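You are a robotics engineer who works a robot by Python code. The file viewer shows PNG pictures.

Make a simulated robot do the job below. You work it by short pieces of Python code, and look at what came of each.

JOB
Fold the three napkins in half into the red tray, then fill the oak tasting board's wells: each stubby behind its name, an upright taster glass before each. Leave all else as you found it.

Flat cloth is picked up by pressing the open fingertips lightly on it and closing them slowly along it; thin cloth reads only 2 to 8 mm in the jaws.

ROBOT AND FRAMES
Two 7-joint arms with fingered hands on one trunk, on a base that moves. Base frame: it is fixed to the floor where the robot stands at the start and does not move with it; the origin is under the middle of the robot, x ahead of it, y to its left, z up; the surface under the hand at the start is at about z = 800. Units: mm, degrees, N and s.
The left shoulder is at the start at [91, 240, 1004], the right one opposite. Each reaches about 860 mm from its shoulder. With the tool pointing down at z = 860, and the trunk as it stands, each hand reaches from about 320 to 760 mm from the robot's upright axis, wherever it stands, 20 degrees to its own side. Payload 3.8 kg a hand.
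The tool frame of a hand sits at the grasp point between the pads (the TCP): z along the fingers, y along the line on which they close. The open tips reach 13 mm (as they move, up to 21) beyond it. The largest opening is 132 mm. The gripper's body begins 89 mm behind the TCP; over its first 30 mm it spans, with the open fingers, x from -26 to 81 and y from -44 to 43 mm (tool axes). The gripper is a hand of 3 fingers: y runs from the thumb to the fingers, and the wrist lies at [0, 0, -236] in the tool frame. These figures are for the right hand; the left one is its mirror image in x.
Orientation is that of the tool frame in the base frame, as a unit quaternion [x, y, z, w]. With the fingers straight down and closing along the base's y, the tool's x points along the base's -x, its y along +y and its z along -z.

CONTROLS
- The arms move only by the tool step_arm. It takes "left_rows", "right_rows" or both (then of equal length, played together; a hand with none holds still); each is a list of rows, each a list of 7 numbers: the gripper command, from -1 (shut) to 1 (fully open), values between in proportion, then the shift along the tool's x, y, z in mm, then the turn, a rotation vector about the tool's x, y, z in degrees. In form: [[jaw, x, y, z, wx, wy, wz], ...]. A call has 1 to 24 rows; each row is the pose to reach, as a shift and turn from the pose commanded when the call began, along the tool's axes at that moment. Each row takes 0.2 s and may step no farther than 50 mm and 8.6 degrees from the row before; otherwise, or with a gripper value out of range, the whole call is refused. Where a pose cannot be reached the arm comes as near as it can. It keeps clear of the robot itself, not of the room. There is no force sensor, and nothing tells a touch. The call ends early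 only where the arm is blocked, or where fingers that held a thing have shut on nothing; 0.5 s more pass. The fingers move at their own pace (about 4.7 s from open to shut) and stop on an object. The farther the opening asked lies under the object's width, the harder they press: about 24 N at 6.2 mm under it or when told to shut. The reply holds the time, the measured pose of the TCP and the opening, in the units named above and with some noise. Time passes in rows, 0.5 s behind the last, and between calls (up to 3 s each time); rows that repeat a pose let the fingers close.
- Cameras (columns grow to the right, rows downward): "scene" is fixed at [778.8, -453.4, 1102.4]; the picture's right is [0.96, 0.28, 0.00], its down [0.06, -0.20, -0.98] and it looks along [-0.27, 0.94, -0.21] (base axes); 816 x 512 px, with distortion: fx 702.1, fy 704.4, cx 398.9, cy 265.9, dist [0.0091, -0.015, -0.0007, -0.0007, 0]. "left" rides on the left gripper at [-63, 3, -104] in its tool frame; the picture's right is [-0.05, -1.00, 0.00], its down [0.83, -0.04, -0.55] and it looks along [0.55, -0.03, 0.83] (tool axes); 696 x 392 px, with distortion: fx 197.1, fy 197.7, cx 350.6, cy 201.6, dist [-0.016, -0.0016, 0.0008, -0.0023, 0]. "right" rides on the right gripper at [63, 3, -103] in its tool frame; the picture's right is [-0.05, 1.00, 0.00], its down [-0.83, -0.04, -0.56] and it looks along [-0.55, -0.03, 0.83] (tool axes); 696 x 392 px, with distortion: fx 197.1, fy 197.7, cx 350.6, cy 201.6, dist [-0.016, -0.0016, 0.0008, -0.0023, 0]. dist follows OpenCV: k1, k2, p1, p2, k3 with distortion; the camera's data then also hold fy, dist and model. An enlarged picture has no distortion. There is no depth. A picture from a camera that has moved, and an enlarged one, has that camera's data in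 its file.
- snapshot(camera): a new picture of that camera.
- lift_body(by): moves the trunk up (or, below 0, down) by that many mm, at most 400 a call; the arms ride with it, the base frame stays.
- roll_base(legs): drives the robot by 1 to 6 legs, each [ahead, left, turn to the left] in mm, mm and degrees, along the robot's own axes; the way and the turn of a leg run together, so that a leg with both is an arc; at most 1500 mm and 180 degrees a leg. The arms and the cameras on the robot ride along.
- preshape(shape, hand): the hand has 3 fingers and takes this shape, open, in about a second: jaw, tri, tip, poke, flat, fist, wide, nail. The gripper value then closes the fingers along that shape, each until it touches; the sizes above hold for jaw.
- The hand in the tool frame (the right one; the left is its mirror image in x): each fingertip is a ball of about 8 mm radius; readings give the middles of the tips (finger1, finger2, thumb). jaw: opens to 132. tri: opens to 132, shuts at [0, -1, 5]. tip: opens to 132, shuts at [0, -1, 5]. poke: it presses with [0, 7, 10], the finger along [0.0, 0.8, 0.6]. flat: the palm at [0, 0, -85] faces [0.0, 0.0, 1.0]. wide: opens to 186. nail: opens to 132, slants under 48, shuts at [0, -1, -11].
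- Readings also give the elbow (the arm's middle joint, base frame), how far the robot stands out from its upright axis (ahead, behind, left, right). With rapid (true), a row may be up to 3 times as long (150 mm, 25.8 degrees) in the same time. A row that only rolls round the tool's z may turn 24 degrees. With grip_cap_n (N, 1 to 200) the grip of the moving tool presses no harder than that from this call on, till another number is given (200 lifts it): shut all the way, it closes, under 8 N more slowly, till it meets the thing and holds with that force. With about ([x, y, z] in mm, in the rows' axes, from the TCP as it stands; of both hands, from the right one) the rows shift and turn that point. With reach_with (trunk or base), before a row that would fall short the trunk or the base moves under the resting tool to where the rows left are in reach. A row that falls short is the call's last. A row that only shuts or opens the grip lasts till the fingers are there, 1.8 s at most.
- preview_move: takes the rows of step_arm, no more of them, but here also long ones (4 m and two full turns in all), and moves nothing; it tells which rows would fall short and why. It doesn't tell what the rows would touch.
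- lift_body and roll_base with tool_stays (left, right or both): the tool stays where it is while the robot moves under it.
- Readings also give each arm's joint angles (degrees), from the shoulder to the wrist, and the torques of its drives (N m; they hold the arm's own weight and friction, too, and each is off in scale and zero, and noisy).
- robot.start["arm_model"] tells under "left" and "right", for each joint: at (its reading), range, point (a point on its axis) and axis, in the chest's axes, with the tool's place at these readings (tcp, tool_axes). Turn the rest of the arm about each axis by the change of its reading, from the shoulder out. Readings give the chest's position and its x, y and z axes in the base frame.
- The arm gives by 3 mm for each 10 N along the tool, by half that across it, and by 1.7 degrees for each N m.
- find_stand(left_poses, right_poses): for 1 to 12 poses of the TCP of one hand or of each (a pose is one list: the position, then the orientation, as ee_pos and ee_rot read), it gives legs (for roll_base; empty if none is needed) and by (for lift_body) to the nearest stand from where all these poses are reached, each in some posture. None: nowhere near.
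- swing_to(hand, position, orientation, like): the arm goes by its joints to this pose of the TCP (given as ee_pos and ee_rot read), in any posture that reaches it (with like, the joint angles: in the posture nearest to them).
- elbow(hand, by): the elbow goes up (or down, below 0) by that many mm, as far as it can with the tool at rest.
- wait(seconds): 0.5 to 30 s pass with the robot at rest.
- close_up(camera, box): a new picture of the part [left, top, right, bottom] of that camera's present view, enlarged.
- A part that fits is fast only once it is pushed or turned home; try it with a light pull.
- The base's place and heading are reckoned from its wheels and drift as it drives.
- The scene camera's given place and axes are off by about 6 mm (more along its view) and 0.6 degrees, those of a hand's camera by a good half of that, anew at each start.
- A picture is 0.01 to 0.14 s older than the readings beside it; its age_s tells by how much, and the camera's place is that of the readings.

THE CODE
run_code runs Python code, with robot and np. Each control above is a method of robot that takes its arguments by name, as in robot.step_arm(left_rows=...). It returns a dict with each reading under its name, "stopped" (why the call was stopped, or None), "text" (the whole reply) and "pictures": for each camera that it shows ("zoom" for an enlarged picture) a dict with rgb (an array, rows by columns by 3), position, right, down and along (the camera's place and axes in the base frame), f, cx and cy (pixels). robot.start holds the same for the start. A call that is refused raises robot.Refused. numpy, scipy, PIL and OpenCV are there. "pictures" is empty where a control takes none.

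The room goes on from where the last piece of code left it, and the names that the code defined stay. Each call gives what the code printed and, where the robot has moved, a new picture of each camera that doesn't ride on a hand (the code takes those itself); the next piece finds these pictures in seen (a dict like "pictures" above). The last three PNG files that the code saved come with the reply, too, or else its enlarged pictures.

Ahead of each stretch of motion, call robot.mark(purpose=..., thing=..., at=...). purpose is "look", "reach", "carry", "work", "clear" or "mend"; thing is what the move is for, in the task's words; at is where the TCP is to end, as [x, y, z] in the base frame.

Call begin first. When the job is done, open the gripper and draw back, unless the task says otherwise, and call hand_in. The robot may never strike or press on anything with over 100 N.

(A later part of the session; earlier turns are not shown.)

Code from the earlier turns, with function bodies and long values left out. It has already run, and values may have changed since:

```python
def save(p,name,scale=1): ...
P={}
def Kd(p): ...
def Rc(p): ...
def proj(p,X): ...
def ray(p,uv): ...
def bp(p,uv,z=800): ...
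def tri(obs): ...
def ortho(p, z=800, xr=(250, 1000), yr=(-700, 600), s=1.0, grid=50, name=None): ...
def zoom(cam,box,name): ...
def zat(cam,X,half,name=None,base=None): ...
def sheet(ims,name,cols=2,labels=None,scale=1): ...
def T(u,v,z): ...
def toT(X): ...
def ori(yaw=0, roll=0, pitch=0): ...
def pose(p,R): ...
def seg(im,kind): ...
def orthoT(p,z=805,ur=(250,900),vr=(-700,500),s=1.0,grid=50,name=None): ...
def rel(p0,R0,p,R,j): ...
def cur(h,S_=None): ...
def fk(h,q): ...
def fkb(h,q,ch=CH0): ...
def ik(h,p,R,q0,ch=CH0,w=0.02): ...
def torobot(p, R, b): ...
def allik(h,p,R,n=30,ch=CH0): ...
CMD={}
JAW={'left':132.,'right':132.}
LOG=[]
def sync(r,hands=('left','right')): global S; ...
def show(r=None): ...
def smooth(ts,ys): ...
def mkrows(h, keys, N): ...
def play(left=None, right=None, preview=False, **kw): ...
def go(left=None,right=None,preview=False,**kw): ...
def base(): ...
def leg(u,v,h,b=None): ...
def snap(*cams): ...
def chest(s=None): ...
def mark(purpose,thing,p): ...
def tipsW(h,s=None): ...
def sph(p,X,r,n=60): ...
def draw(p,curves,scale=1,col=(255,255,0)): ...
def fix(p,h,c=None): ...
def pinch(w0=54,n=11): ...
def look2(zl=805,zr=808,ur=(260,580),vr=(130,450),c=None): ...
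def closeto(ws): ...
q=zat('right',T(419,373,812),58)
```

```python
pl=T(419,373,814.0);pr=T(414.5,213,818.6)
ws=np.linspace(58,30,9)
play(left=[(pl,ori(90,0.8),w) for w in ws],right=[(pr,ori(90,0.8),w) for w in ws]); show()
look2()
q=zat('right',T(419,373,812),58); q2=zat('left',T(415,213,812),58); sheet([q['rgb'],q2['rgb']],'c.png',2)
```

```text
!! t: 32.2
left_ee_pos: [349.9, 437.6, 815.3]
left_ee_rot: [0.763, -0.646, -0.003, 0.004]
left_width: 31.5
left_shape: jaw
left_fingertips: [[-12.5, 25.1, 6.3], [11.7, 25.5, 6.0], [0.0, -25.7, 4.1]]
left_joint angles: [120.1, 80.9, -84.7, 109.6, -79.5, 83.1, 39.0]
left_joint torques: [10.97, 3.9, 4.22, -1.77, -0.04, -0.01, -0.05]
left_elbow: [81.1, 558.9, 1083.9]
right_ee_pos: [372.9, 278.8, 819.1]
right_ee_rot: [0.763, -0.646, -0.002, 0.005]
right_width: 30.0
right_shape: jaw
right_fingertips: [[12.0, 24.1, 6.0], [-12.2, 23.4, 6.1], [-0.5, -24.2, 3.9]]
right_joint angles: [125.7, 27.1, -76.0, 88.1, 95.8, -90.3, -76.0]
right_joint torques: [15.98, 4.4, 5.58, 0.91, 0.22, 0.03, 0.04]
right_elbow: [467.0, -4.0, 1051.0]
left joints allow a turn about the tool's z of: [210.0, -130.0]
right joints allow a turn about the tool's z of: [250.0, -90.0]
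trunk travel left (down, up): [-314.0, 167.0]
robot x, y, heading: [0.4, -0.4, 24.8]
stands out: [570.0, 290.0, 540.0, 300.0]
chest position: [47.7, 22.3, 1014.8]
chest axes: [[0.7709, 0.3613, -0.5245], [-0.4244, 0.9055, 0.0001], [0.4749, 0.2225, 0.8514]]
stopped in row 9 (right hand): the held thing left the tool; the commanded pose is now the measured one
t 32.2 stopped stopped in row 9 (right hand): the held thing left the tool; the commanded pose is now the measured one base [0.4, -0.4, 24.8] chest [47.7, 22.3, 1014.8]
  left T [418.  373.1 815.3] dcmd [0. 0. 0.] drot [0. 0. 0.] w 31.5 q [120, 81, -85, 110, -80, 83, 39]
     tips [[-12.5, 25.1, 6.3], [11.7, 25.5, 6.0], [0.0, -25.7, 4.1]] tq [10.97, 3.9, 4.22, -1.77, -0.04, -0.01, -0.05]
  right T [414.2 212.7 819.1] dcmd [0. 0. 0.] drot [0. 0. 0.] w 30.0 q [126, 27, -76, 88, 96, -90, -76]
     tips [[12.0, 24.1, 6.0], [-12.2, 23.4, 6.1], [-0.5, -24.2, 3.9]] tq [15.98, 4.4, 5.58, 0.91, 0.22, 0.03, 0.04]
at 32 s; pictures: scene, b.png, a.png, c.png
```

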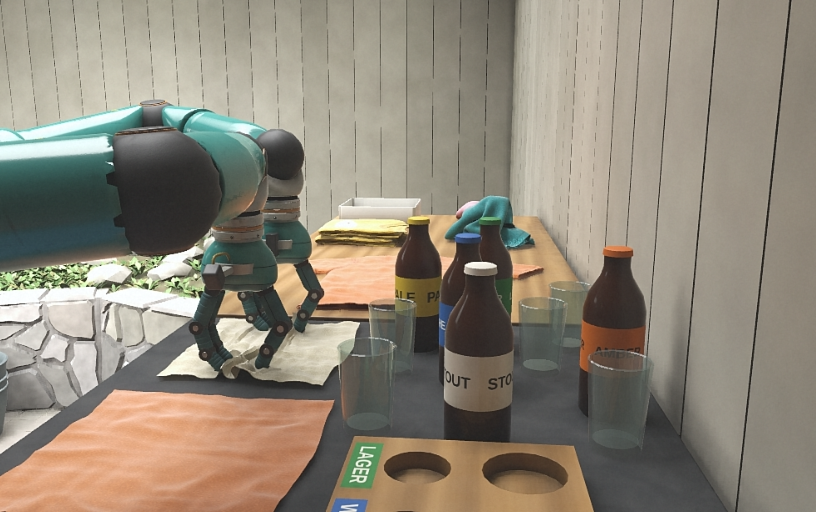

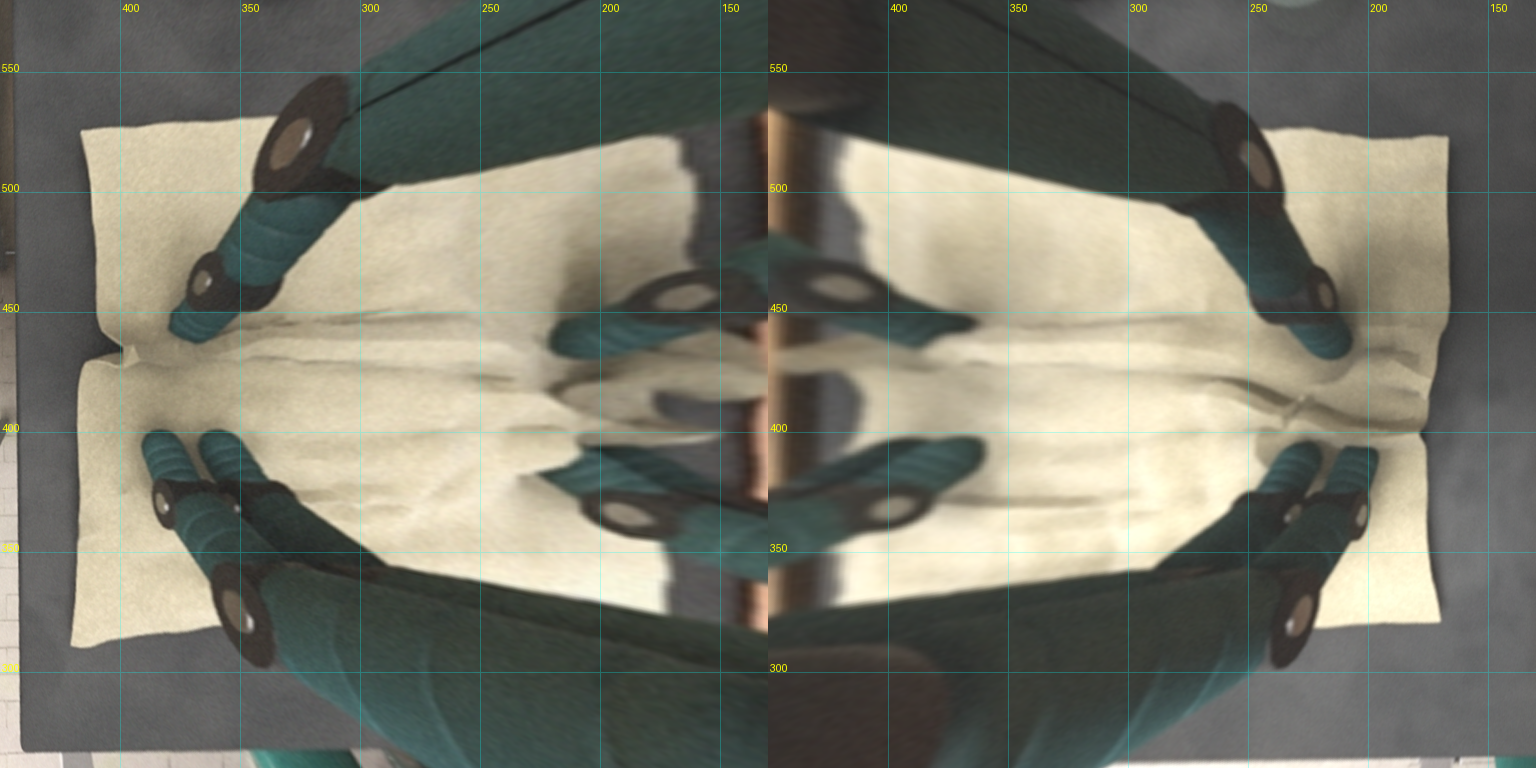

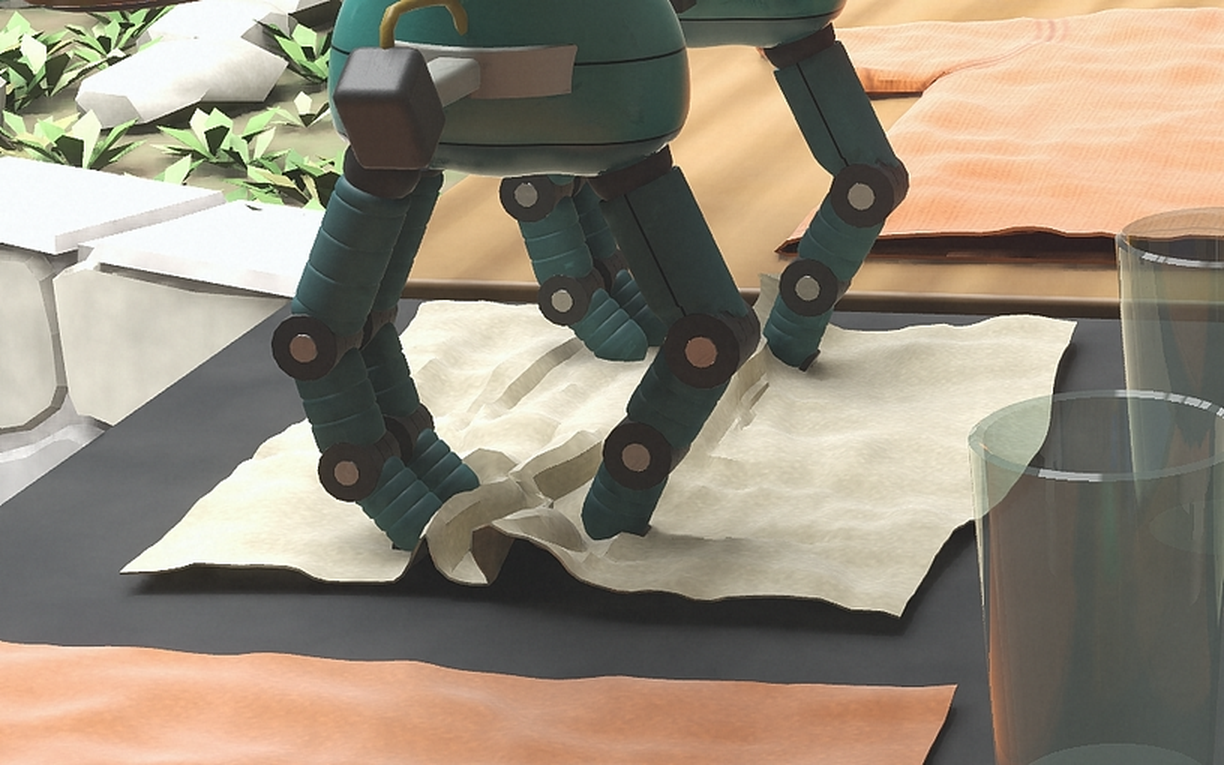

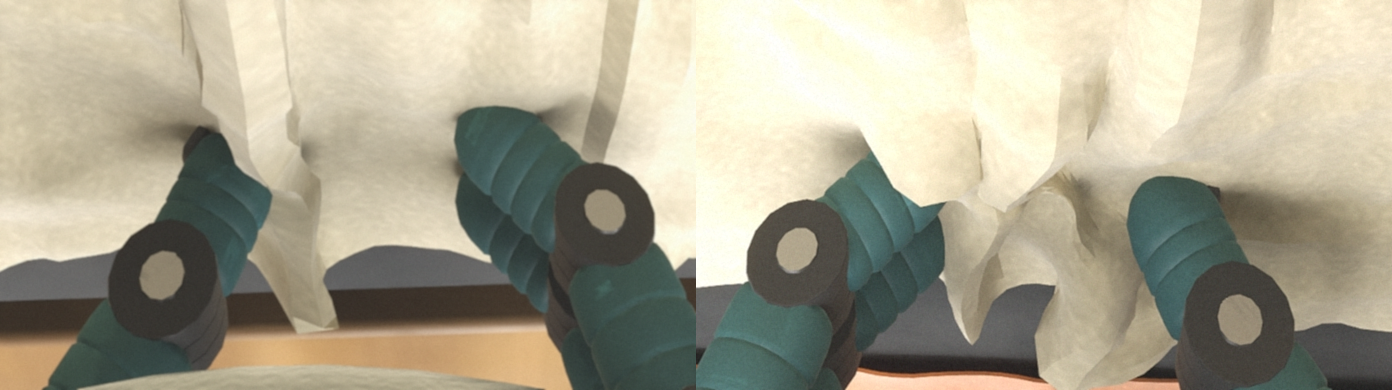

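```python
JAW['left']=30;JAW['right']=30
pl=T(418.5,373,814.6);pr=T(414.5,213,818.8)
ws=[25,20,15,8,0,0]
play(left=[(pl,ori(90,0.8),w) for w in ws],right=[(pr,ori(90,0.8),w) for w in ws]); show()
look2()
q=zat('right',T(419,373,812),58); q2=zat('left',T(415,213,812),58); q3=zat('right',T(415,213,818),70); q4=zat('left',T(419,373,814),70); sheet([q['rgb'],q2['rgb'],q4['rgb'],q3['rgb']],'c.png',2)
```

```text
t 35.3 stopped None base [0.4, -0.5, 24.8] chest [47.5, 22.3, 1014.8]
  left T [418.7 373.2 814.2] dcmd [ 0.2  0.2 -0.4] drot [ 0.1 -0.1 -0.1] w 0.0 q [120, 81, -85, 109, -80, 83, 39]
     tips [[-12.9, 1.3, 3.0], [12.1, 1.2, 5.4], [-0.1, -0.3, 1.9]] tq [11.79, 3.86, 4.56, -1.75, -0.08, -0.05, 0.01]
  right T [414.6 212.8 818.8] dcmd [ 0.1 -0.2  0. ] drot [-0.2 -0.2 -0.1] w 10.5 q [126, 27, -76, 88, 96, -90, -76]
     tips [[11.9, 9.9, 3.8], [-11.4, 9.5, 2.0], [0.3, -6.0, 0.1]] tq [15.53, 4.4, 5.15, 0.25, -0.02, 0.05, 0.04]
at 40 s; pictures: scene, b.png, a.png, c.png
```

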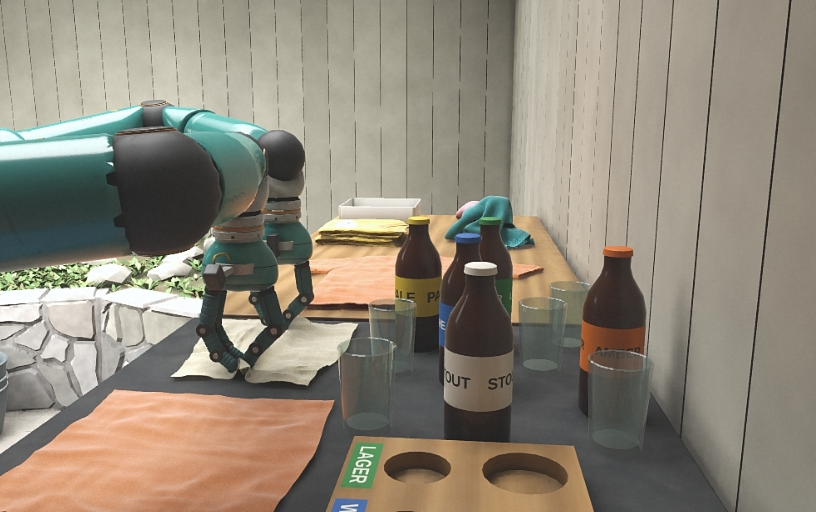

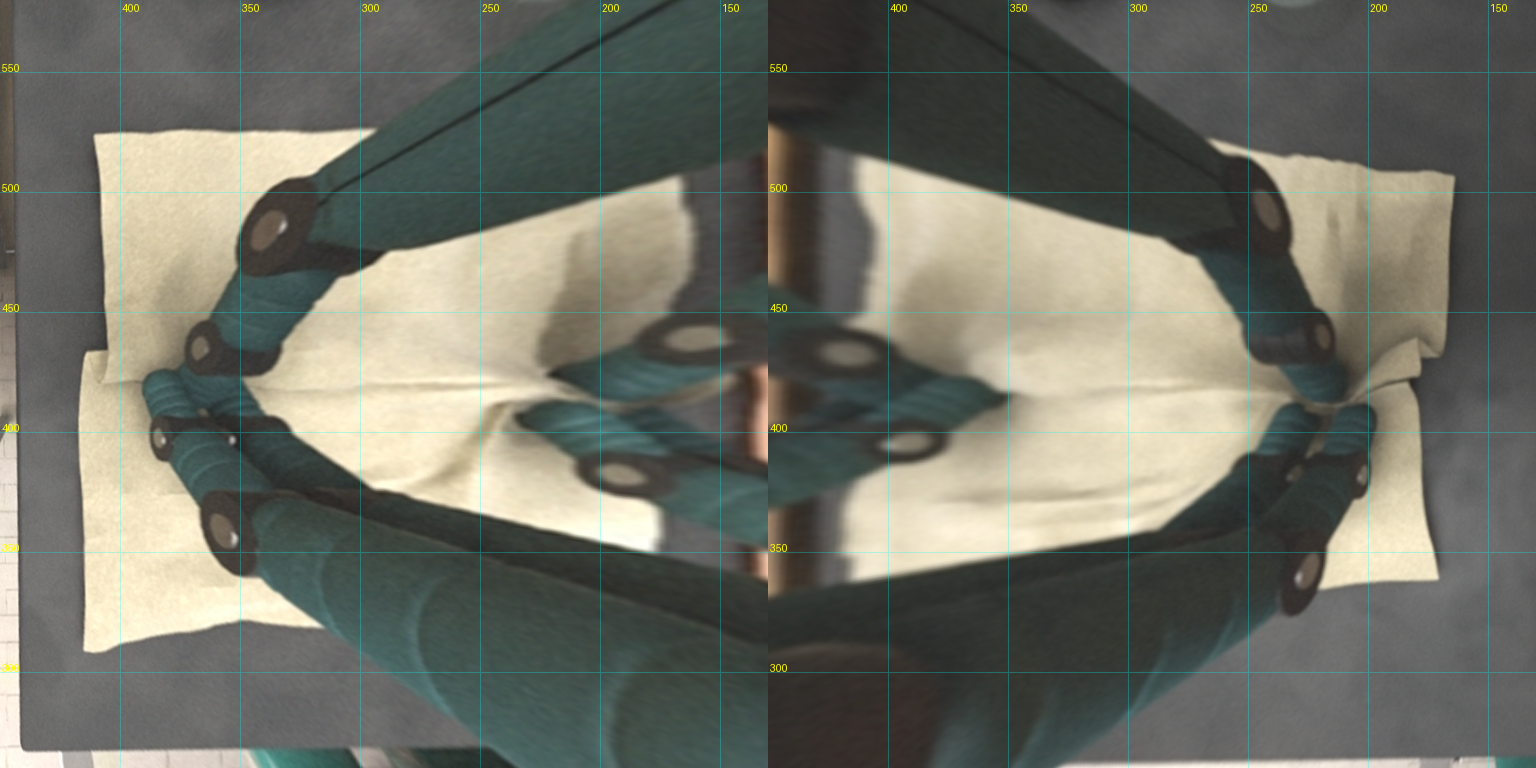

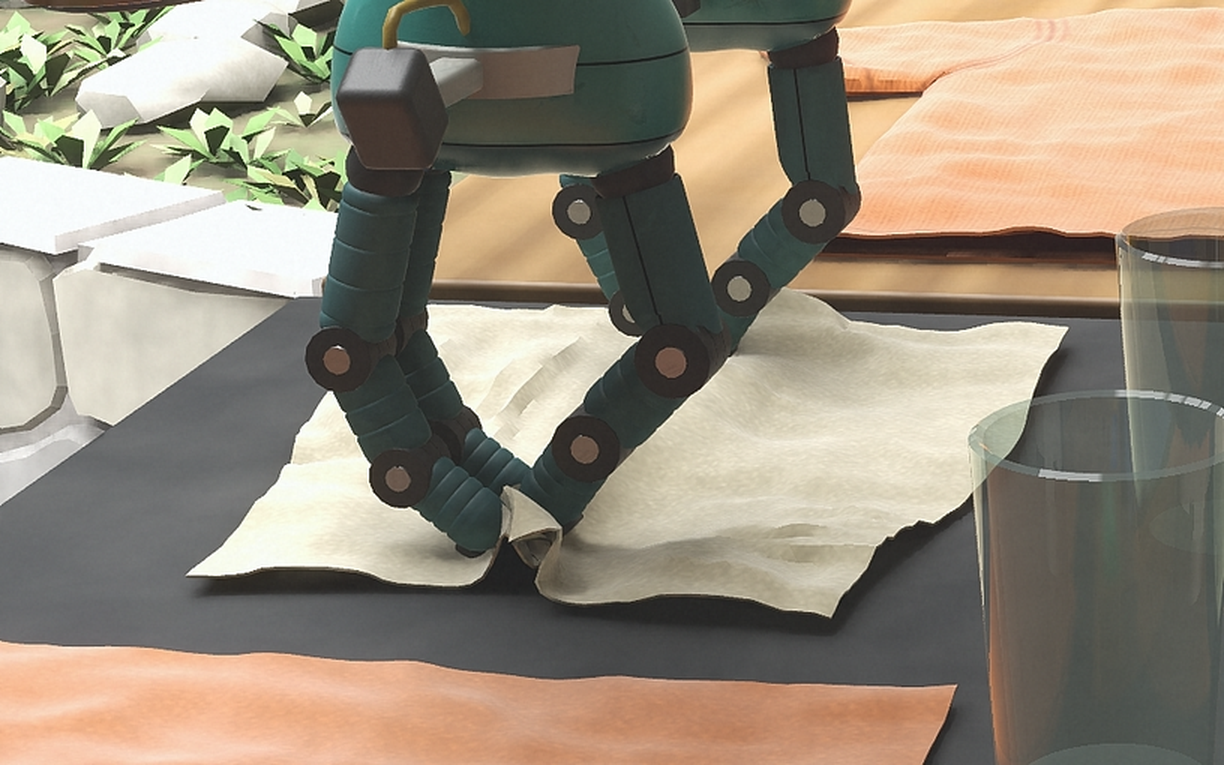

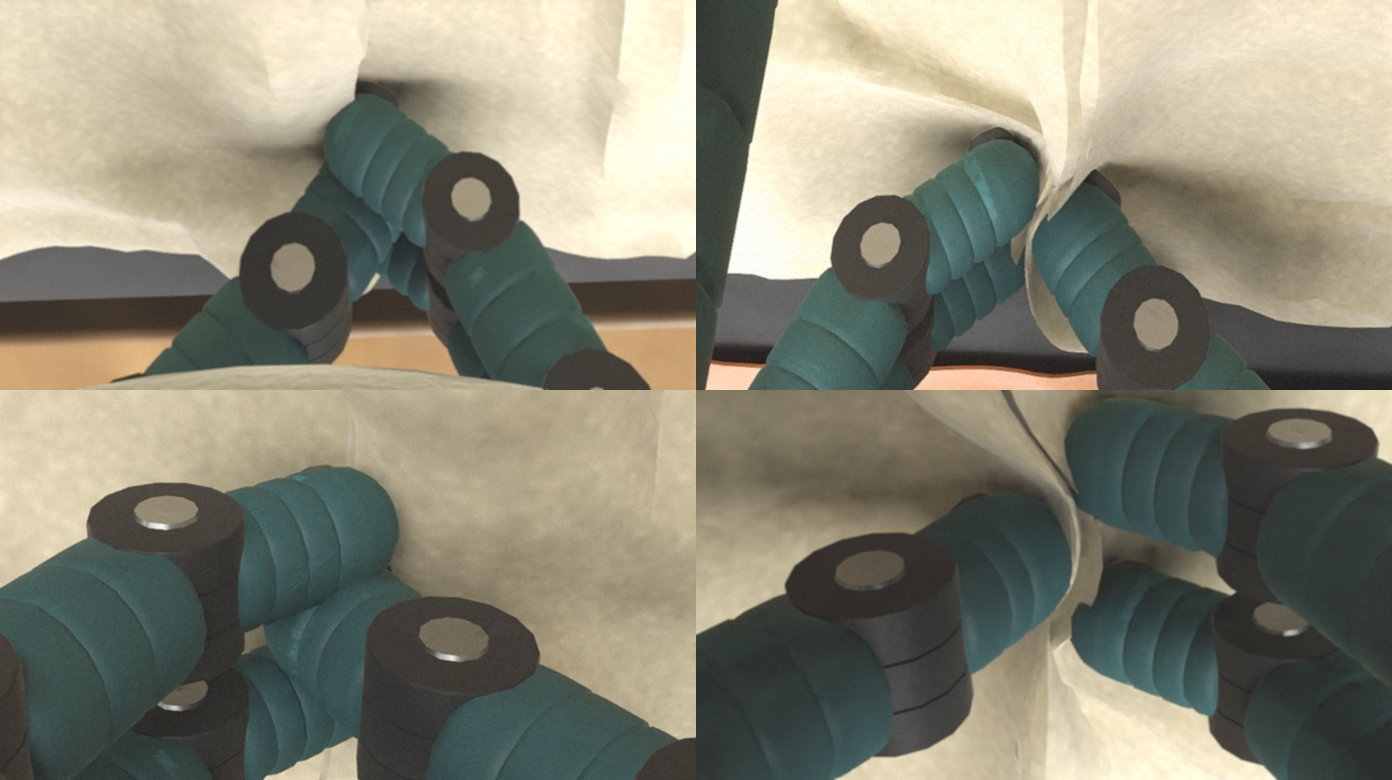

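```python
mark('work','cream napkin',T(418.5,373,840))
go(left=[(5,T(418.5,373,840),None,None)],right=[(5,T(414.5,213,844),None,None)]); show()
look2()
save(P['left'],'c.png',1.8)
```

```text
t 42.3 stopped None base [0.4, -0.4, 24.8] chest [47.8, 22.5, 1014.8]
  left T [418.8 373.2 839.4] dcmd [ 0.3  0.2 -0.6] drot [ 0.  -0.2 -0.1] w 0.0 q [122, 81, -83, 109, -78, 86, 39]
     tips [[-12.0, 3.8, 5.3], [12.3, 4.2, 5.8], [0.0, -4.2, 2.9]] tq [11.48, 3.58, 4.3, -1.65, 0.0, 0.02, -0.02]
  right T [414.8 213.7 843.2] dcmd [ 0.3  0.7 -0.8] drot [-0.2 -0.2  0.1] w 10.0 q [128, 27, -74, 87, 98, -92, -76]
     tips [[11.9, 9.9, 3.8], [-11.4, 9.5, 2.0], [0.3, -6.0, 0.1]] tq [16.89, 5.23, 5.82, 0.11, 0.02, -0.01, 0.05]
at 42 s; pictures: scene, b.png, a.png, c.png
```

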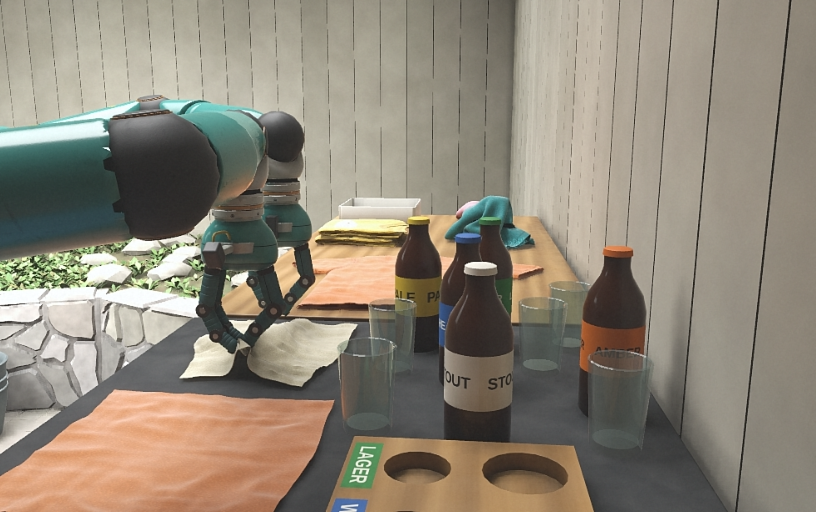

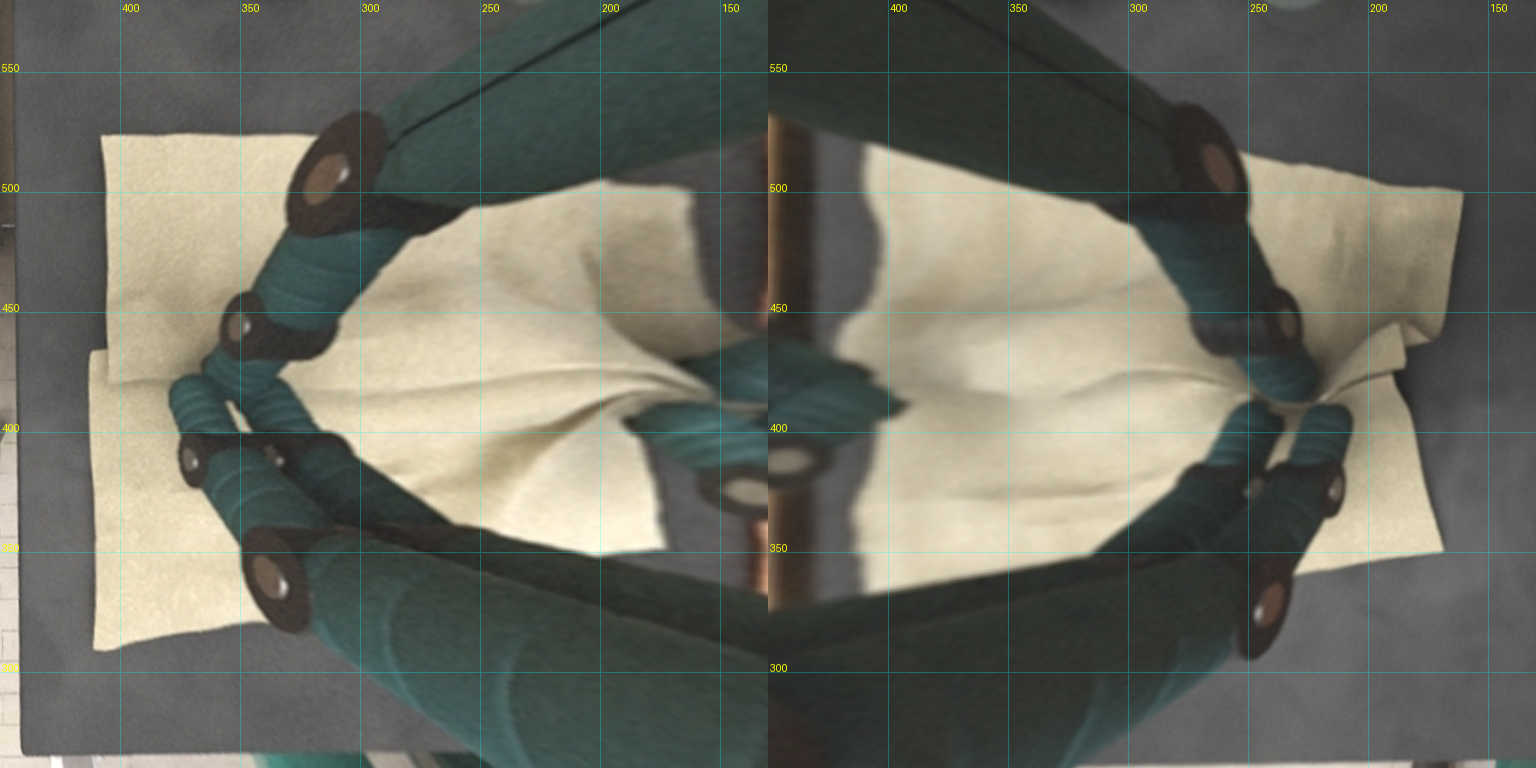

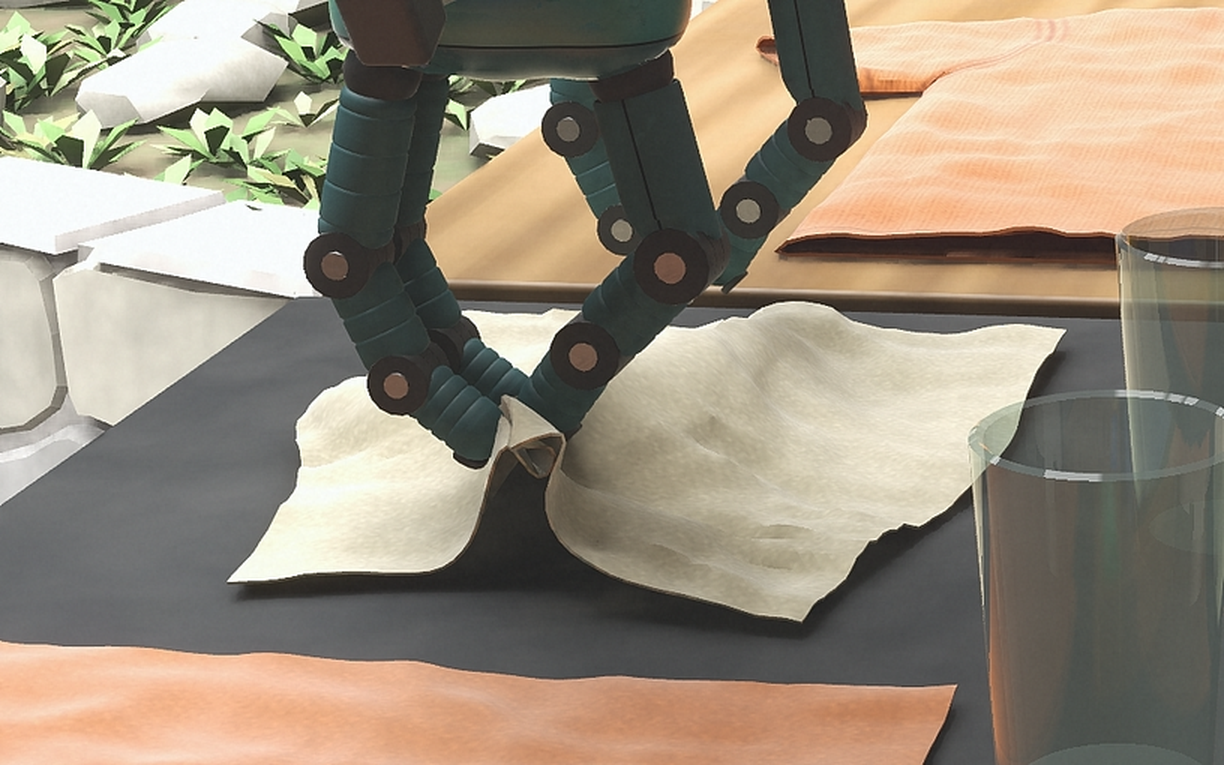

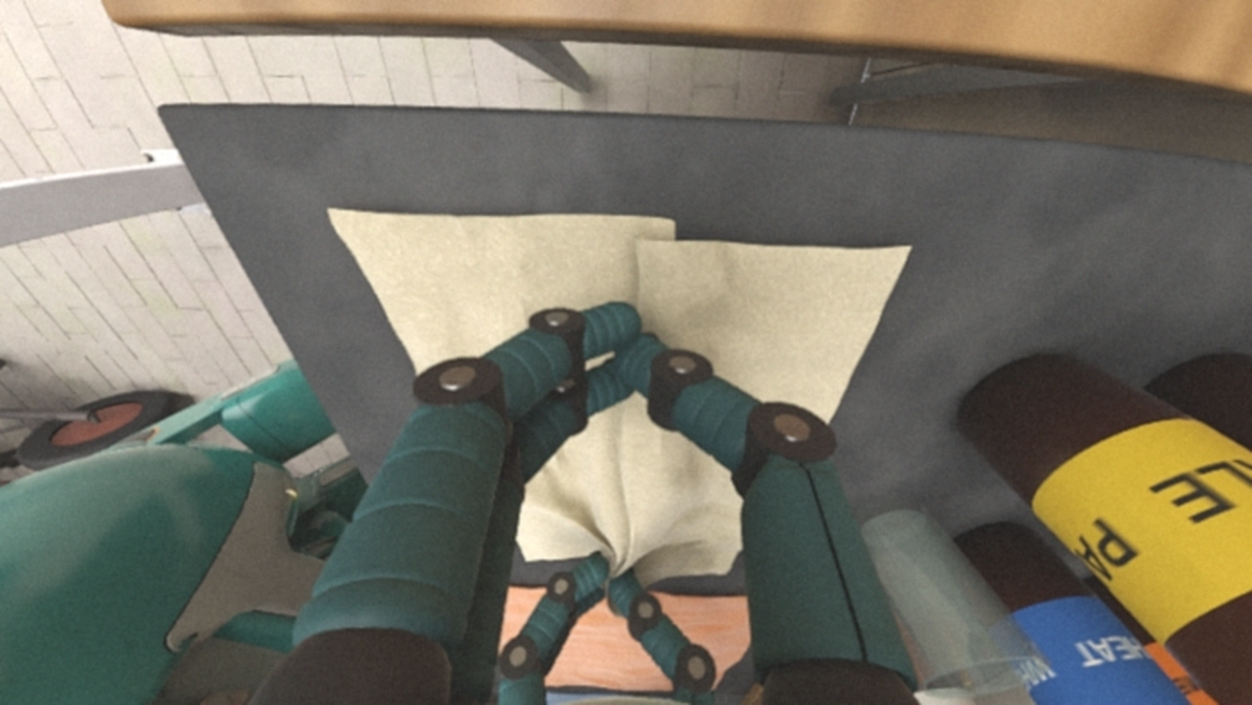

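```python
mark('mend','cream napkin',T(420.5,373,814.6))
go(left=[(9,T(420.5,373,826),ori(90,0.5),50),(13,T(420.5,373,814.6),None,64),(14,None,None,64),(24,None,None,104)]); show()
look2()
```

```text
t 48.5 stopped None base [0.4, -0.4, 24.8] chest [47.7, 22.4, 1014.8]
  left T [420.7 373.5 813.7] dcmd [ 0.2  0.5 -0.9] drot [-0.   0.1 -0.1] w 102.5 q [119, 80, -84, 109, -80, 83, 39]
     tips [[-11.5, 60.8, 5.6], [11.6, 59.0, 5.2], [0.2, -61.6, 4.0]] tq [11.82, 4.28, 4.17, -1.33, -0.12, -0.01, 0.07]
  right T [414.8 213.7 843. ] dcmd [ 0.3  0.7 -1. ] drot [-0.2 -0.2  0.1] w 10.0 q [128, 27, -74, 87, 98, -92, -76]
     tips [[11.9, 9.9, 3.8], [-11.4, 9.5, 2.0], [0.3, -6.0, 0.1]] tq [16.65, 4.86, 5.77, 0.01, 0.02, -0.04, 0.06]
at 49 s; pictures: scene, b.png, a.png
```

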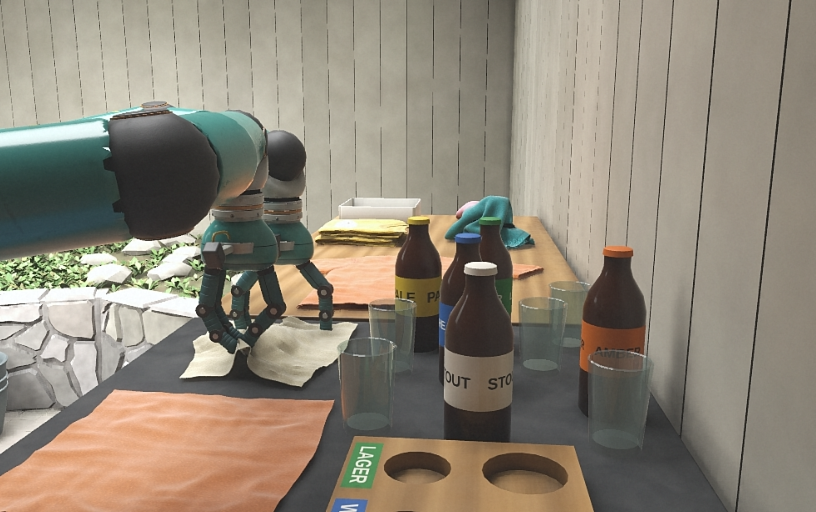

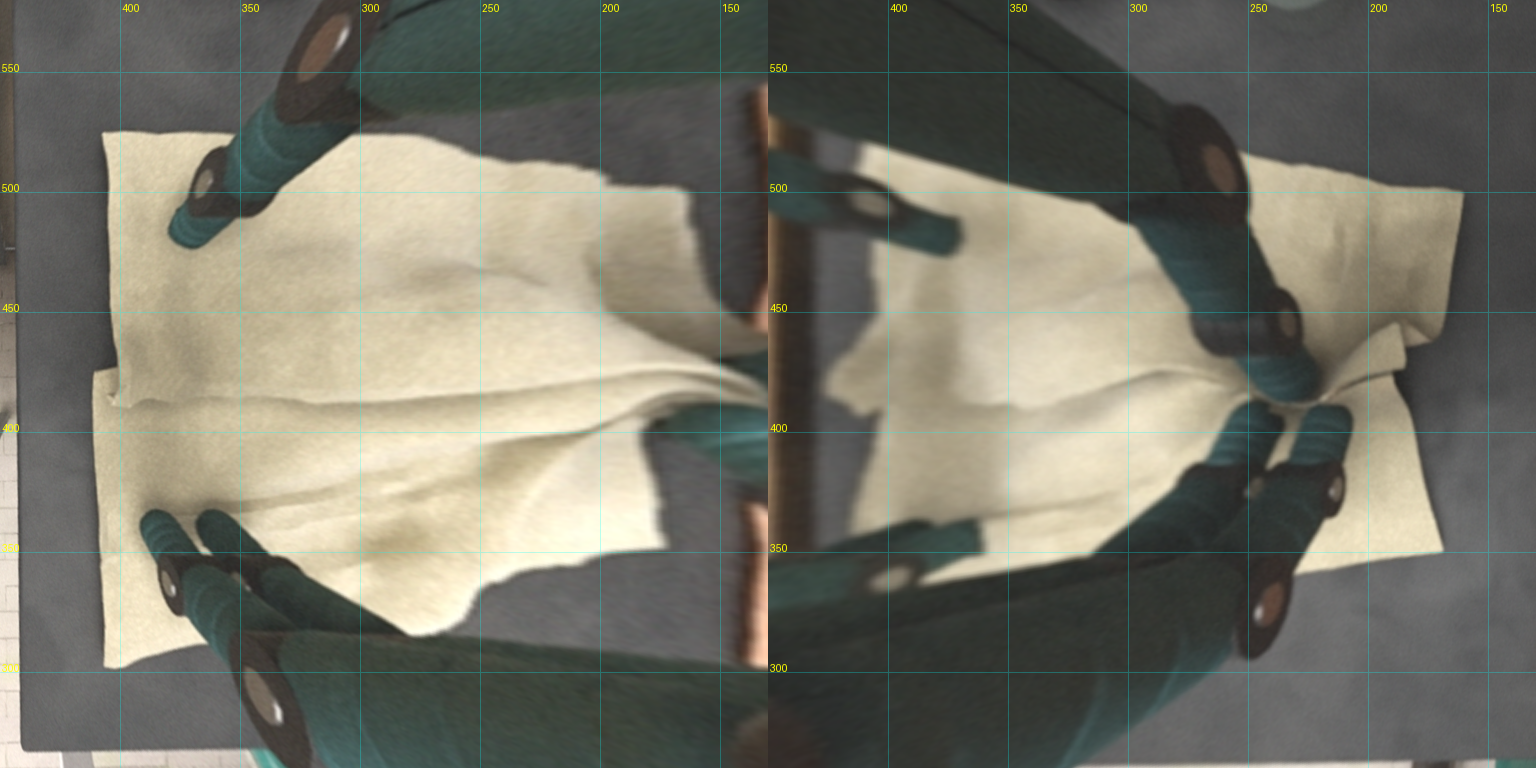

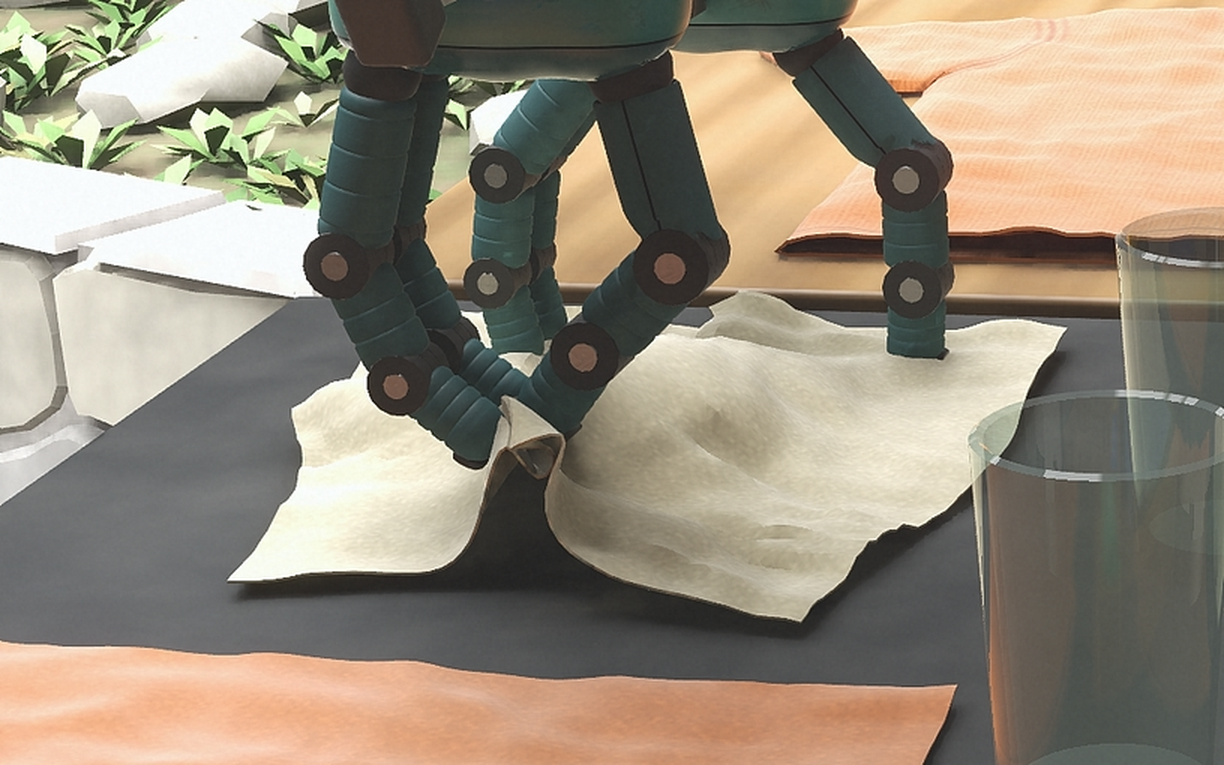

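```python
mark('mend','cream napkin',T(461,373,814.2))
go(left=[(2,T(423,373,821),None,100),(5,T(437,373,821),ori(90,-1.5),90),(8,T(437,373,814.2),None,90),(9,None,None,90),(18,T(461,373,814.2),None,90)]); show()
look2()
```

```text
t 52.6 stopped None base [0.5, -0.4, 24.8] chest [47.3, 22.2, 1014.8]
  left T [459.8 373.1 815. ] dcmd [-1.2  0.1  0.8] drot [ 0.1  0.9 -0.1] w 66.2 q [119, 75, -83, 101, -81, 84, 36]
     tips [[-11.5, 45.1, 5.1], [11.8, 43.8, 5.1], [0.2, -39.1, 4.4]] tq [11.34, 3.63, 4.49, -1.68, -0.9, -0.85, 0.02]
  right T [414.3 213.4 843.4] dcmd [-0.2  0.4 -0.6] drot [-0.2 -0.2  0.1] w 10.0 q [128, 27, -74, 87, 98, -92, -76]
     tips [[11.9, 9.9, 3.8], [-11.4, 9.5, 2.0], [0.3, -6.0, 0.1]] tq [16.56, 5.06, 5.82, 0.04, 0.02, -0.02, 0.03]
at 53 s; pictures: scene, b.png, a.png
```

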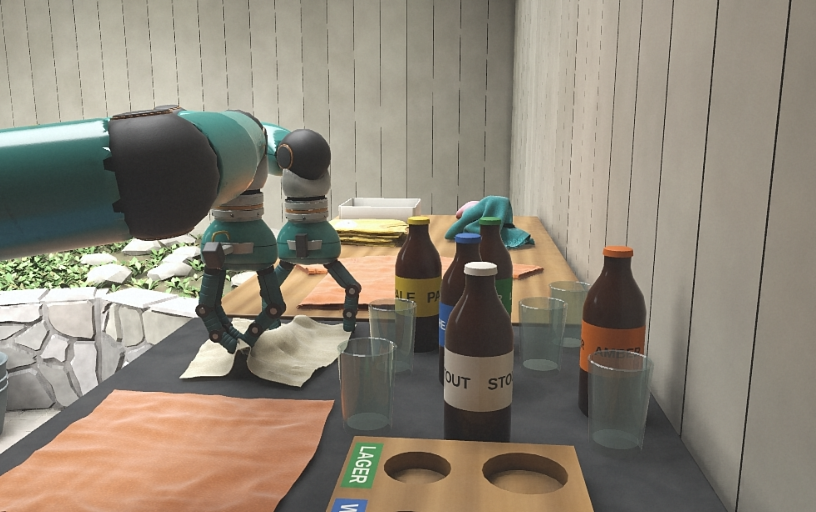

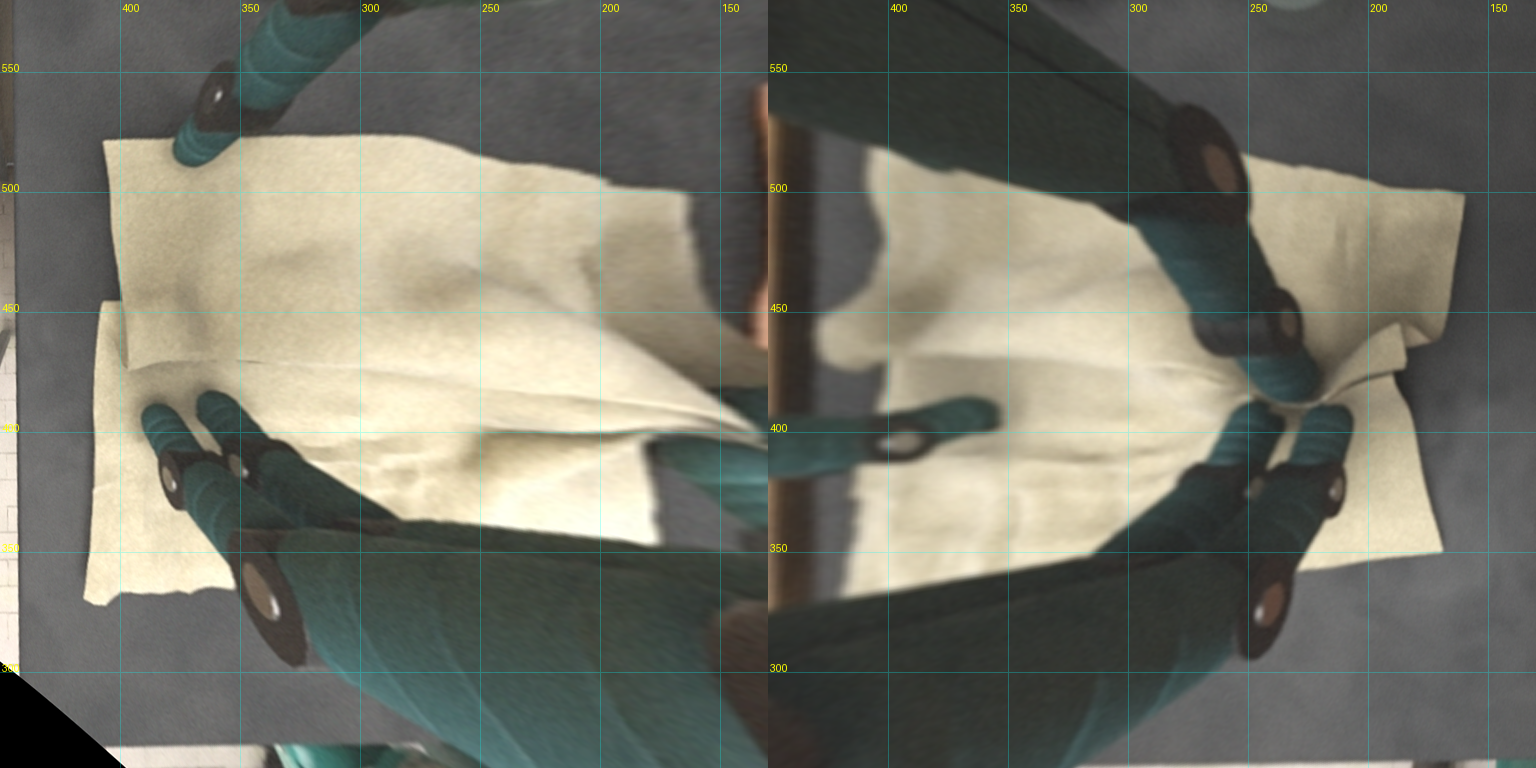

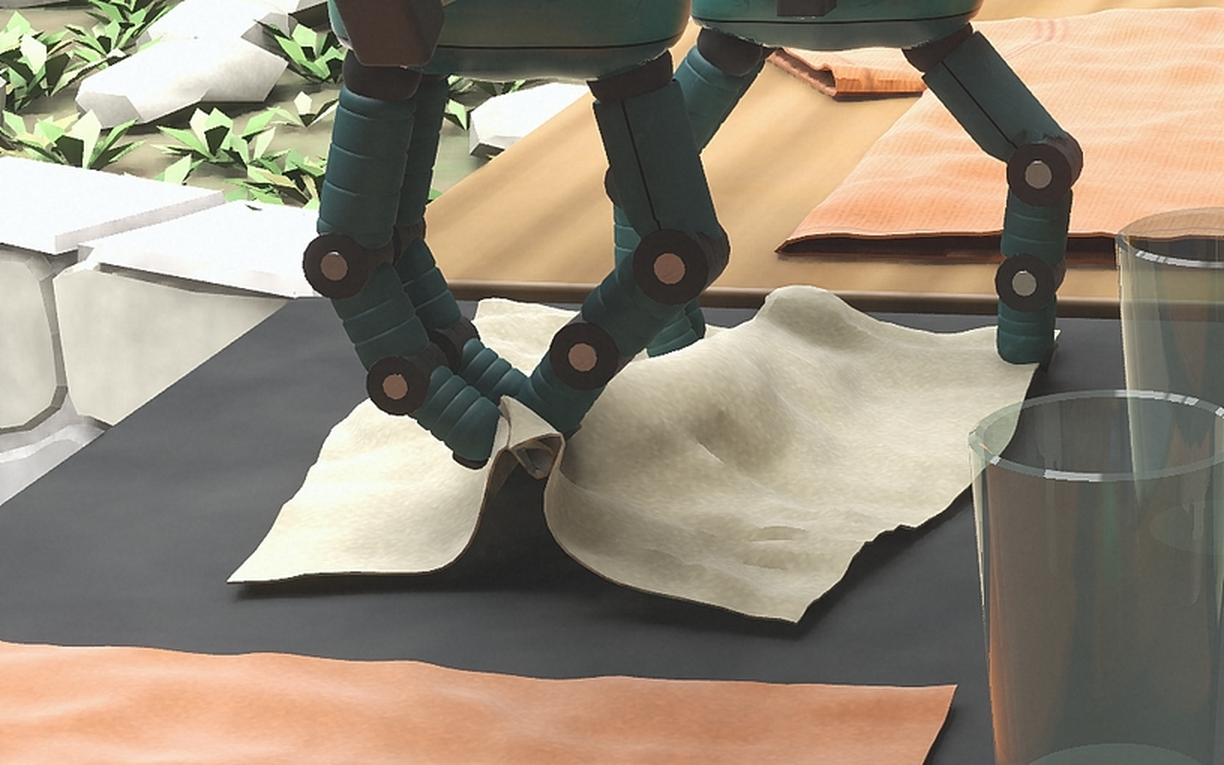

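```python
r=robot.snapshot(camera='left'); print(r['text']); print(LOG[-1]['text'])
```

```text
taken
t: 52.6
left_ee_pos: [391.1, 444.5, 815.0]
left_ee_rot: [0.763, -0.646, 0.002, -0.006]
left_width: 66.2
left_shape: jaw
left_fingertips: [[-11.5, 45.1, 5.1], [11.8, 43.8, 5.1], [0.2, -39.1, 4.4]]
left_joint angles: [119.2, 75.2, -83.1, 100.9, -81.1, 83.8, 36.2]
left_joint torques: [11.34, 3.63, 4.49, -1.68, -0.9, -0.85, 0.02]
left_elbow: [111.0, 550.0, 1076.0]
right_ee_pos: [372.9, 279.5, 843.4]
right_ee_rot: [0.764, -0.645, -0.002, 0.005]
right_width: 10.0
right_shape: jaw
right_fingertips: [[11.9, 9.9, 3.8], [-11.4, 9.5, 2.0], [0.3, -6.0, 0.1]]
right_joint angles: [127.5, 27.4, -74.2, 87.3, 97.5, -92.5, -76.4]
right_joint torques: [16.56, 5.06, 5.82, 0.04, 0.02, -0.02, 0.03]
right_elbow: [464.9, -4.1, 1063.0]
left joints allow a turn about the tool's z of: [210.0, -130.0]
trunk travel left (down, up): [-314.0, 167.0]
robot x, y, heading: [0.5, -0.4, 24.8]
stands out: [620.0, 290.0, 520.0, 300.0]
chest position: [47.3, 22.2, 1014.8]
chest axes: [[0.7712, 0.3614, -0.5241], [-0.4243, 0.9055, 0.0001], [0.4746, 0.2223, 0.8516]]
at 53 s; pictures: none, as the robot has not moved
```

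```python
mark('mend','cream napkin',T(421,373,814))
go(left=[(1,None,None,94),(13,T(421,373,814.4),None,94),(17,T(421,373,813.6),ori(90,2),94)],
   right=[(4,T(414.5,213,824),None,0),(15,T(414.5,213,824),ori(90,2),70),(17,T(414.5,213,817.3),None,70)]); show()
go(left=[(12,T(423,373,813.8),None,132)],right=[(12,T(432.5,213,817.7),None,100)]); show()
look2()
```

```text
t 57.2 stopped None base [0.4, -0.4, 24.8] chest [47.2, 21.8, 1015.6]
  left T [421. 373. 815.] dcmd [0.  0.  1.4] drot [-0.  -0.5  0.1] w 94.8 q [120, 80, -84, 108, -79, 84, 38]
     tips [[-12.2, 55.1, 6.5], [11.8, 56.2, 5.3], [0.6, -55.6, 4.4]] tq [9.43, 3.93, 3.21, 0.02, 0.19, 0.02, -0.03]
  right T [414.  213.  818.9] dcmd [-0.5  0.   1.6] drot [ 0.2 -0.2 -0.1] w 69.0 q [125, 27, -75, 88, 96, -91, -77]
     tips [[11.8, 42.7, 5.6], [-12.3, 41.6, 5.7], [-0.1, -44.0, 3.8]] tq [15.1, 4.12, 4.27, 0.5, -0.02, 0.11, 0.08]
t 60.5 stopped None base [0.4, -0.4, 24.8] chest [46.9, 21.8, 1015.5]
  left T [422.5 373.2 816. ] dcmd [-0.5  0.2  2.2] drot [ 0.1 -0.7  0.1] w 132.0 q [120, 80, -84, 108, -79, 84, 38]
     tips [[-12.4, 75.3, 4.6], [12.8, 74.2, 5.9], [-0.2, -71.6, 6.4]] tq [9.63, 2.98, 2.74, -1.24, -0.13, -0.23, 0.01]
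  right T [430.5 213.6 818.5] dcmd [-2.   0.6  0.8] drot [ 0.3 -0.2  0. ] w 101.5 q [124, 27, -75, 85, 96, -91, -80]
     tips [[12.1, 57.4, 4.8], [-12.0, 58.2, 5.1], [0.0, -61.5, 3.2]] tq [15.61, 5.59, 4.48, 0.01, -0.25, -0.12, 0.06]
at 60 s; pictures: scene, b.png, a.png
```

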